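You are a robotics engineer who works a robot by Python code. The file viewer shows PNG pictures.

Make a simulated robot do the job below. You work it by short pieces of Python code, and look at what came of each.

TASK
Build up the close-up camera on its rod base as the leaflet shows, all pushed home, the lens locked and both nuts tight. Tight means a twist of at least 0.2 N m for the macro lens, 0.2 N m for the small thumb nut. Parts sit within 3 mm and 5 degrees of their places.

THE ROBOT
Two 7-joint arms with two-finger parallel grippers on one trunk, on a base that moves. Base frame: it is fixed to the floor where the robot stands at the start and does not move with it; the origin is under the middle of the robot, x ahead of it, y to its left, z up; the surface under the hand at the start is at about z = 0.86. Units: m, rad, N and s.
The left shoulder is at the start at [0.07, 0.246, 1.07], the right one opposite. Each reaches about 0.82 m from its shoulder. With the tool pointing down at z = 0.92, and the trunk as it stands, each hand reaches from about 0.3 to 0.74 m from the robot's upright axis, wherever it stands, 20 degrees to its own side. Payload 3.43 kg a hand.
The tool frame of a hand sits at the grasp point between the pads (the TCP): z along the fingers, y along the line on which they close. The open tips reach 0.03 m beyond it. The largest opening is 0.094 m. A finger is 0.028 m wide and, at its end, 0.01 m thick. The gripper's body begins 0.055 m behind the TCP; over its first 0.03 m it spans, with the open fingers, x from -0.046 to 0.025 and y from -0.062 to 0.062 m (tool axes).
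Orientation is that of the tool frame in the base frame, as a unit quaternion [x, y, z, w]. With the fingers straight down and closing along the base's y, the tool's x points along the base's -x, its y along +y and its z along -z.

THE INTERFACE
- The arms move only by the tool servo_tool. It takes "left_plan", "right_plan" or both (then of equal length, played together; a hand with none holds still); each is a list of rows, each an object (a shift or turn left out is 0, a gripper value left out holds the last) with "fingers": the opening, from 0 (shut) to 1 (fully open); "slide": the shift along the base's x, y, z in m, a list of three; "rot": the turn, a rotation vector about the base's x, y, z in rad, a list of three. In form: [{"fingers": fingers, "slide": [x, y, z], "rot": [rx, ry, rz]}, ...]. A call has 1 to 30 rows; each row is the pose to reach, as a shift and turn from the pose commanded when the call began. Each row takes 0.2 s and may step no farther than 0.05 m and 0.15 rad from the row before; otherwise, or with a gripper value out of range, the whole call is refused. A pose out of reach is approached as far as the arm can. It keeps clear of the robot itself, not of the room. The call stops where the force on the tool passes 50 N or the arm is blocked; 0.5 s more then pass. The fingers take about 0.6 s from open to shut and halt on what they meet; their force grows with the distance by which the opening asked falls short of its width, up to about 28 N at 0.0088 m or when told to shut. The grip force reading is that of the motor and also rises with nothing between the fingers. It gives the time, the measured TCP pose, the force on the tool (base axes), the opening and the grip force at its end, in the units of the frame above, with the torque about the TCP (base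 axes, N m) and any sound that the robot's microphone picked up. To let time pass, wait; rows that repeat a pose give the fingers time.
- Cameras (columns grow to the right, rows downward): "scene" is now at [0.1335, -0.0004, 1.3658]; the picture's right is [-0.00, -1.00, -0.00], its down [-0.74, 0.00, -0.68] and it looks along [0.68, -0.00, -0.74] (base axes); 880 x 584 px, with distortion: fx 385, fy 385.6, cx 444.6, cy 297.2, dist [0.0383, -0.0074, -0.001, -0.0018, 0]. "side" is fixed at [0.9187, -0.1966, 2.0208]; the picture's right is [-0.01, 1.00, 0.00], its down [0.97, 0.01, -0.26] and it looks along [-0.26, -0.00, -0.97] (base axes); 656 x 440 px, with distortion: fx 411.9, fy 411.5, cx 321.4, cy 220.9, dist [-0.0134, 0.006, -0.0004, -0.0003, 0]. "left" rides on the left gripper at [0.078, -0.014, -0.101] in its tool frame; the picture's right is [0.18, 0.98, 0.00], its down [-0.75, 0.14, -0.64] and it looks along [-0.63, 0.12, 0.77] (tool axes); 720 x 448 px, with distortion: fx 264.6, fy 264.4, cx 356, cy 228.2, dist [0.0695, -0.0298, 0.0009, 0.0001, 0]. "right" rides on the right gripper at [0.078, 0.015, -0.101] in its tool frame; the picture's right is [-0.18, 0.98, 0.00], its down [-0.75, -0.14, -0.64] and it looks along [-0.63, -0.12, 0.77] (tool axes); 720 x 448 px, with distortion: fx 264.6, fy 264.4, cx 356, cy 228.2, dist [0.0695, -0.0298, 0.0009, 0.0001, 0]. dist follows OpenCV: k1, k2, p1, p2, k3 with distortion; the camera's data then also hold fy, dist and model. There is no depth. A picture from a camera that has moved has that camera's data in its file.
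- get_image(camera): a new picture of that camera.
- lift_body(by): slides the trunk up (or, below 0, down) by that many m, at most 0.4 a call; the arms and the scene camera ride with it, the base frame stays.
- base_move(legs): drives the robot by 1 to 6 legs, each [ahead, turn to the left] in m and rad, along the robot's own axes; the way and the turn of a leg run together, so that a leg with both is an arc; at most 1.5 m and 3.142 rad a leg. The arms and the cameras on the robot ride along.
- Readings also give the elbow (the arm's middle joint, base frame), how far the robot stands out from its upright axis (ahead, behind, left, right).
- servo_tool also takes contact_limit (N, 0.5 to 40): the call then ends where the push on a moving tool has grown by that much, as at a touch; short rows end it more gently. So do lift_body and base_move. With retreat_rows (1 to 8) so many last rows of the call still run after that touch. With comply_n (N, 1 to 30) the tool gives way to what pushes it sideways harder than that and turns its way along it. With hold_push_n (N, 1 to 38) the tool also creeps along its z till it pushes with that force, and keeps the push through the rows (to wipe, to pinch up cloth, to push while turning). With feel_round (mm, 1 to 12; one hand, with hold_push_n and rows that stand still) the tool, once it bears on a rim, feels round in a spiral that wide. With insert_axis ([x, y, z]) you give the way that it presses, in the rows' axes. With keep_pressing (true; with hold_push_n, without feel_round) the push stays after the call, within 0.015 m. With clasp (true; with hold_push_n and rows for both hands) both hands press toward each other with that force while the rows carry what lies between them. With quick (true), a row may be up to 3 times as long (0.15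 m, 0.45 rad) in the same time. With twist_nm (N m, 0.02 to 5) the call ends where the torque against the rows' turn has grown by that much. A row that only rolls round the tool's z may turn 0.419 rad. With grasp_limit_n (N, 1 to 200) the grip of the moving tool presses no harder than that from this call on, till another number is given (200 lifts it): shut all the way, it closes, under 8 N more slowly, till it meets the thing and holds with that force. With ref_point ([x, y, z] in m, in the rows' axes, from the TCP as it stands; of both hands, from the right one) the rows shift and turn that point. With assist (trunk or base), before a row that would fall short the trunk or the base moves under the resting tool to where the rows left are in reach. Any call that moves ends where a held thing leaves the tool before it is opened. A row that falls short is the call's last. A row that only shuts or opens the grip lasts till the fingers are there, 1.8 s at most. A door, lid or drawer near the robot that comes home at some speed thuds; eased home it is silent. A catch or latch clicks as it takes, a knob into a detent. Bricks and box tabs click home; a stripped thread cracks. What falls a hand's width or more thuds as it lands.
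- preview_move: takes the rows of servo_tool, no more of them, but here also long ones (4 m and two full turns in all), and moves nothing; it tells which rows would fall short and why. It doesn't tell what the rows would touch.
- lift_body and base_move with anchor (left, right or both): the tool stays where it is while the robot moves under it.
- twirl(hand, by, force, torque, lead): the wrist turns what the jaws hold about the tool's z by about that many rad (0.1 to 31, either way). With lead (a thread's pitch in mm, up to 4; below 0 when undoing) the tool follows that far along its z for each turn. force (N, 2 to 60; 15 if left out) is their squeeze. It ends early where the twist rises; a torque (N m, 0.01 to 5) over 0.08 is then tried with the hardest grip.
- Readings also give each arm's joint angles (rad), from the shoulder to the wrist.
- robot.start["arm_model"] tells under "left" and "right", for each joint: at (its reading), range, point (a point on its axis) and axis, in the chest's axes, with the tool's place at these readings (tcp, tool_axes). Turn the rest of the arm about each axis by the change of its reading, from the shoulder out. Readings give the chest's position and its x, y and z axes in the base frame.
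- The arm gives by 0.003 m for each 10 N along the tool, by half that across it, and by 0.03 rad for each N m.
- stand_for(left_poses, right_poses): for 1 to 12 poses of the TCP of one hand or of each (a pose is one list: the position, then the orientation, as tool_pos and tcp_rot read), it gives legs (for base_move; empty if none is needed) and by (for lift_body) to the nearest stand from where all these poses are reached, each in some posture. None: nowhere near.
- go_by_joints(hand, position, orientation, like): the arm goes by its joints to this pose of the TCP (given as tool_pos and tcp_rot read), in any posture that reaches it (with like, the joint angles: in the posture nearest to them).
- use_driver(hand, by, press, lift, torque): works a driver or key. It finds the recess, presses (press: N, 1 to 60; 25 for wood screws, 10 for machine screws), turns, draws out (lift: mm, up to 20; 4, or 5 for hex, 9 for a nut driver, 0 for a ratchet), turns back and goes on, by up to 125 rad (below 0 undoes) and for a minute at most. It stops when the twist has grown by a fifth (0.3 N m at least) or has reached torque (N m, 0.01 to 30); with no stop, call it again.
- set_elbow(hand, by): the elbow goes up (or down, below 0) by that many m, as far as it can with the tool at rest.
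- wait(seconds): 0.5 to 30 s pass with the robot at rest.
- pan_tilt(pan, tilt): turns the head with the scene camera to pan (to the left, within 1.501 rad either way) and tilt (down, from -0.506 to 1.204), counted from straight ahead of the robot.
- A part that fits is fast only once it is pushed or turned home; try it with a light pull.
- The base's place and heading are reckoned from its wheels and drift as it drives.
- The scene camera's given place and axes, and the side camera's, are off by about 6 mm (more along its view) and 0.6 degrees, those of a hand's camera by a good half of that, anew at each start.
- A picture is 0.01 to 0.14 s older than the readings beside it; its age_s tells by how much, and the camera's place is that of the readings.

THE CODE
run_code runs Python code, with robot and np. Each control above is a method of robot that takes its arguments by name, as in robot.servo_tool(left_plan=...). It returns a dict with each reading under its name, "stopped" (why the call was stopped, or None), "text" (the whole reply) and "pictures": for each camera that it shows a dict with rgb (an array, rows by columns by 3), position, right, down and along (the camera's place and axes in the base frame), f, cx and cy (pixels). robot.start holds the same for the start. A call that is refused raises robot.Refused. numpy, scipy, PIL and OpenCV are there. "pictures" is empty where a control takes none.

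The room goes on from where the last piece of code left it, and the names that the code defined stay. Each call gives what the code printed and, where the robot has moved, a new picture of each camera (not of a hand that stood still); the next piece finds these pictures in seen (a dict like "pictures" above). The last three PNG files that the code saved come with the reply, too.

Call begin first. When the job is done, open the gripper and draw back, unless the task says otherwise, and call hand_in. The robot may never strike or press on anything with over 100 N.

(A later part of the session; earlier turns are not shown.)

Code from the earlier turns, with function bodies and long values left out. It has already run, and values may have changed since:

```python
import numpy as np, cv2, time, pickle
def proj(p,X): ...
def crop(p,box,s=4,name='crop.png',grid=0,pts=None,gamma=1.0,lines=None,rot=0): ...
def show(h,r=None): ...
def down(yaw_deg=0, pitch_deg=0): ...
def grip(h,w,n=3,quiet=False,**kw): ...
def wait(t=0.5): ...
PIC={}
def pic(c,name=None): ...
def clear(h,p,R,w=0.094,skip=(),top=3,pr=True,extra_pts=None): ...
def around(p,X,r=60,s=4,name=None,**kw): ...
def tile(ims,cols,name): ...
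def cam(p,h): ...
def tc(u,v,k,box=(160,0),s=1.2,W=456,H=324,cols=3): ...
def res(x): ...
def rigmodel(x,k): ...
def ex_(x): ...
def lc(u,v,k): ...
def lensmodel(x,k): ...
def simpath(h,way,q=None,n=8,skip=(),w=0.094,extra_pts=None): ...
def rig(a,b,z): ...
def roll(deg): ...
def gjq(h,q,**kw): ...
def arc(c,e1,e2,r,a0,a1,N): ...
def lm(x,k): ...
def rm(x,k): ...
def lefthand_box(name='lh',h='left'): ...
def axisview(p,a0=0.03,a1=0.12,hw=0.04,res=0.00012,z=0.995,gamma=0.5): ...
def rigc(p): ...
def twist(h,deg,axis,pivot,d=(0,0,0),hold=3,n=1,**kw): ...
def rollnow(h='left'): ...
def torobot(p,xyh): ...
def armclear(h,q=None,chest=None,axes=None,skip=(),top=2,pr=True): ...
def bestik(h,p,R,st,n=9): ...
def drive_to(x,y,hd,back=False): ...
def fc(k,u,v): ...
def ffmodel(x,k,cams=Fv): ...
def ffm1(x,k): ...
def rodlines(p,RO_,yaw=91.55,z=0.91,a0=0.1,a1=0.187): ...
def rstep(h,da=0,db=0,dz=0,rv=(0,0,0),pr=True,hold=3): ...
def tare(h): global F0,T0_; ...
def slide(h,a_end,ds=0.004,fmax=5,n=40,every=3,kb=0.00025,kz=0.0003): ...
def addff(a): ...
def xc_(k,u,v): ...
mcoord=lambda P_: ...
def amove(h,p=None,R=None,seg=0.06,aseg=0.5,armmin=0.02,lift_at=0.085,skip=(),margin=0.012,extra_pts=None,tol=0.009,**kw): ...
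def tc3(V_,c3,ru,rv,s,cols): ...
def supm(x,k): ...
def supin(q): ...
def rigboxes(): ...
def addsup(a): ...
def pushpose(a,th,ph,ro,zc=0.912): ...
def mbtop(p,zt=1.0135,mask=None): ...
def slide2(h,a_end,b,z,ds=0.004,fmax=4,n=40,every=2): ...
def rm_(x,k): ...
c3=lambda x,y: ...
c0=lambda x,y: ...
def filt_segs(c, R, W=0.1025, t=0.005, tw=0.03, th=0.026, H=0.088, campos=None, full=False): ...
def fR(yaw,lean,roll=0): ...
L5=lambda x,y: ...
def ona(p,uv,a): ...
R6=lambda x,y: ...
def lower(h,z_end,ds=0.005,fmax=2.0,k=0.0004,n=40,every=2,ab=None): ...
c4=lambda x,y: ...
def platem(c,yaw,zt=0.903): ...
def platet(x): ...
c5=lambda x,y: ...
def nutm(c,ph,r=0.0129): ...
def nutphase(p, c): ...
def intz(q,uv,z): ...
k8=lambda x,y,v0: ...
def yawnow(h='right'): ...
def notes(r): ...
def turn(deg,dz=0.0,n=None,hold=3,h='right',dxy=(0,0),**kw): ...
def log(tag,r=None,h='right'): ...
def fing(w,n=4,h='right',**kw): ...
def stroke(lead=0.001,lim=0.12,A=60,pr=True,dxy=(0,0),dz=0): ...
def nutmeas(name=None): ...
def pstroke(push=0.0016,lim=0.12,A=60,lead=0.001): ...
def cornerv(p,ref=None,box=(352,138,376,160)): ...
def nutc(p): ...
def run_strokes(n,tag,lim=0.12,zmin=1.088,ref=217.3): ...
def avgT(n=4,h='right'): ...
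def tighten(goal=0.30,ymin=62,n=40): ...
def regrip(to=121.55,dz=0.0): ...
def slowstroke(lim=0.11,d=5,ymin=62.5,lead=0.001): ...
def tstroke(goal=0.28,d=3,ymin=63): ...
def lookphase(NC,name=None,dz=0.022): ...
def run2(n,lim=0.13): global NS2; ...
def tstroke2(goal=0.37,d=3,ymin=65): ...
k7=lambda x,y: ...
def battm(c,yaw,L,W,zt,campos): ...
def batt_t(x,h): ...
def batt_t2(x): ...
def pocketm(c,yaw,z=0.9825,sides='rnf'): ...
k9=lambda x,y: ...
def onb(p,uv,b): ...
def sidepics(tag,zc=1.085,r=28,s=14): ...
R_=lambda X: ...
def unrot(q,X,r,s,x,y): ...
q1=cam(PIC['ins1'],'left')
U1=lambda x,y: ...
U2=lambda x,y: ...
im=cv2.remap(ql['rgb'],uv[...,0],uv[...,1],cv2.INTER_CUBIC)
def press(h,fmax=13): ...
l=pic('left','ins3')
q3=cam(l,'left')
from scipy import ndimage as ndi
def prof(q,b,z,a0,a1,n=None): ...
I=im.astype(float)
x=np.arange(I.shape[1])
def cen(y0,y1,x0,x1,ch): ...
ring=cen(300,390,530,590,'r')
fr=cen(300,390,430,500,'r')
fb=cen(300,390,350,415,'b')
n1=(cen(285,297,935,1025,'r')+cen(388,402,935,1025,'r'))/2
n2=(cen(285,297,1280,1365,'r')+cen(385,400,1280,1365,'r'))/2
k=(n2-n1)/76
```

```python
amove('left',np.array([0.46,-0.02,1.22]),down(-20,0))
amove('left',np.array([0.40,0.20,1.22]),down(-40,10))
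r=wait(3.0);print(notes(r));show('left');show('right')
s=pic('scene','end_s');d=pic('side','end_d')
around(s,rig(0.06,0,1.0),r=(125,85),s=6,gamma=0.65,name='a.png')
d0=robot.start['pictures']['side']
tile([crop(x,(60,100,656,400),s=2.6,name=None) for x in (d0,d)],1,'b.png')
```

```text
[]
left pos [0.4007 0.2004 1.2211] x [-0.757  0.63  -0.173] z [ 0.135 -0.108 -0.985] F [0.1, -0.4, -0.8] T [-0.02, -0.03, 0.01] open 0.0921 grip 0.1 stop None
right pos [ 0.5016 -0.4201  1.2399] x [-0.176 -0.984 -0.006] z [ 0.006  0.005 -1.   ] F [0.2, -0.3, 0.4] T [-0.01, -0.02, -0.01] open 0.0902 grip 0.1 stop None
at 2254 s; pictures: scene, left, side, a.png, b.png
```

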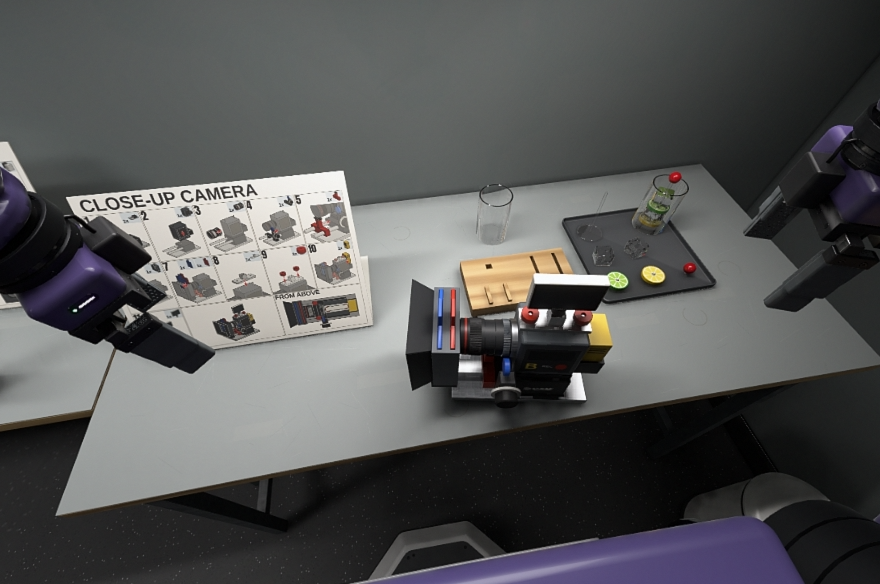

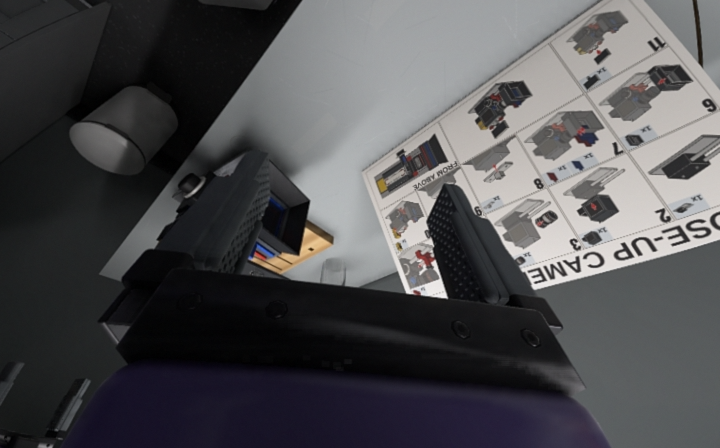

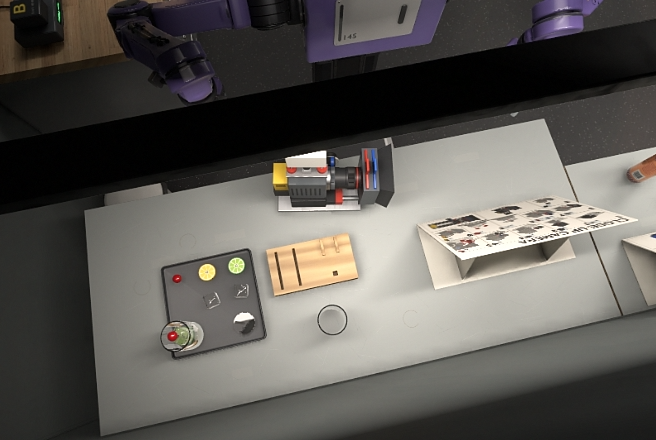

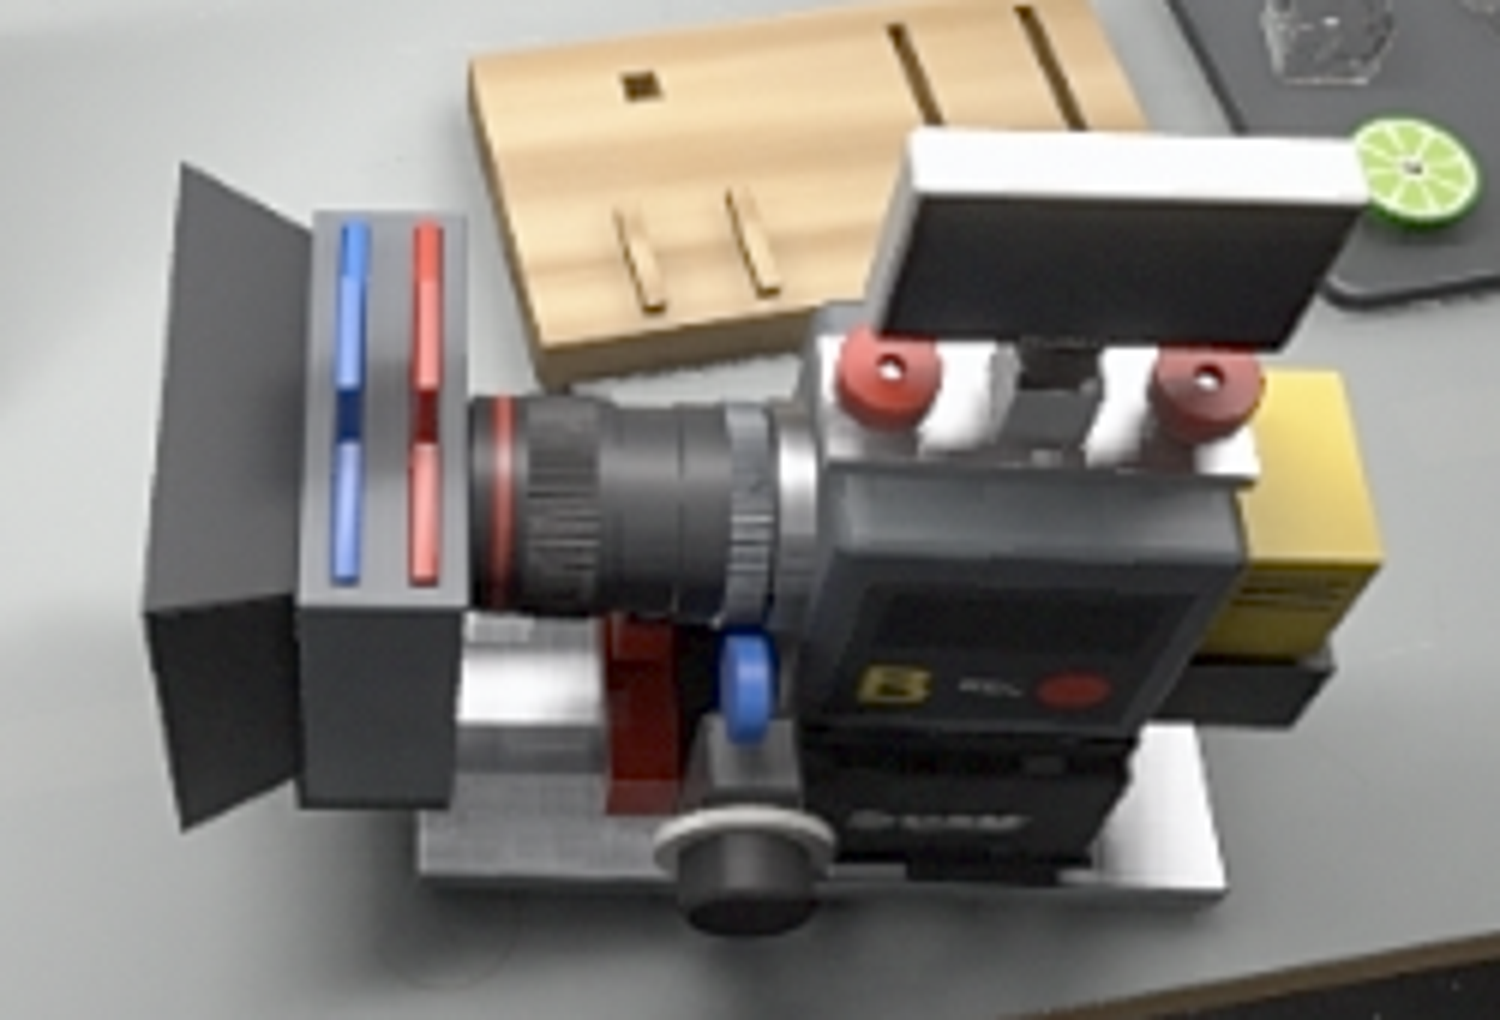

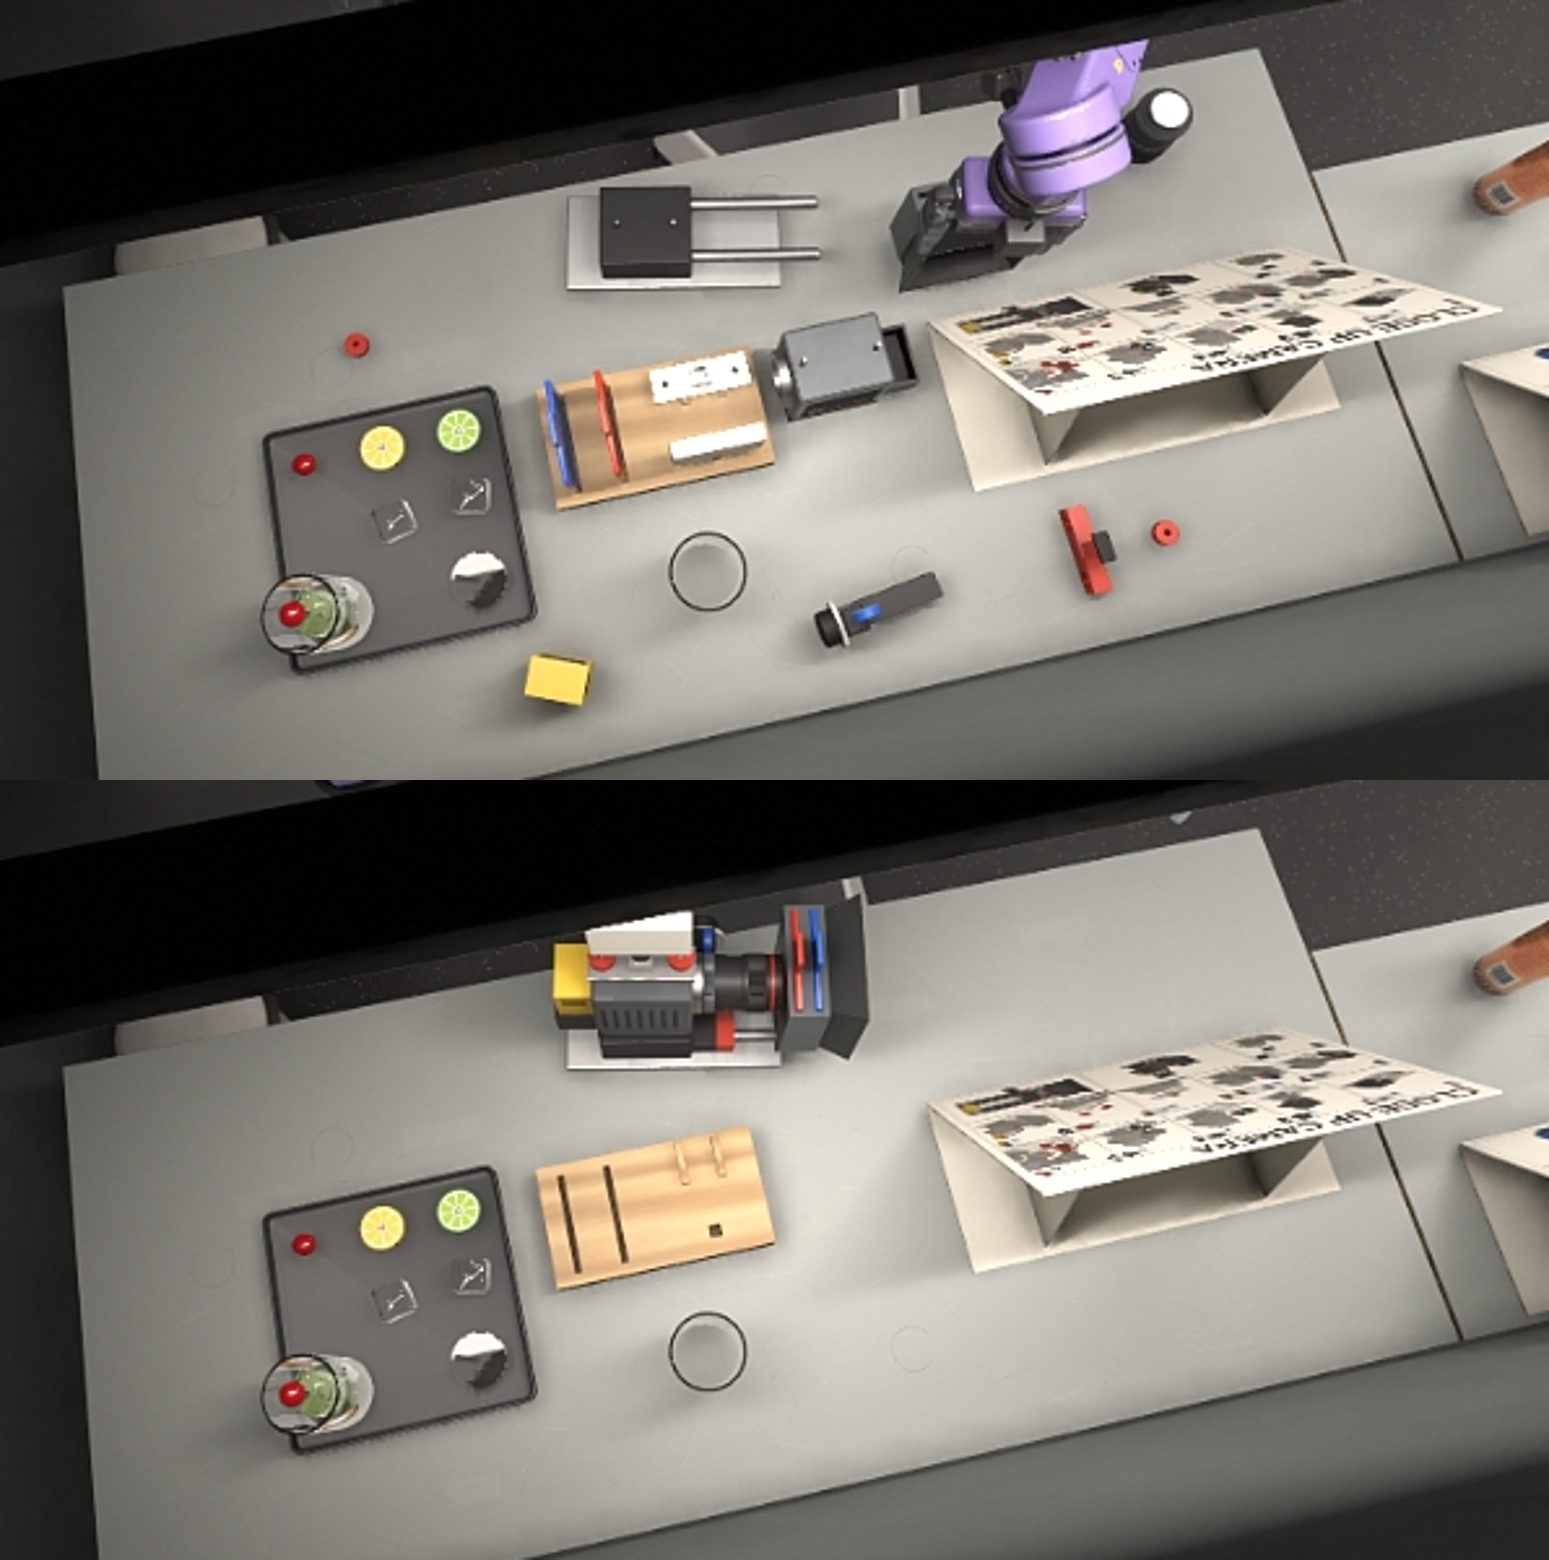

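Request:
hand_in()

```text
Handed in.
```

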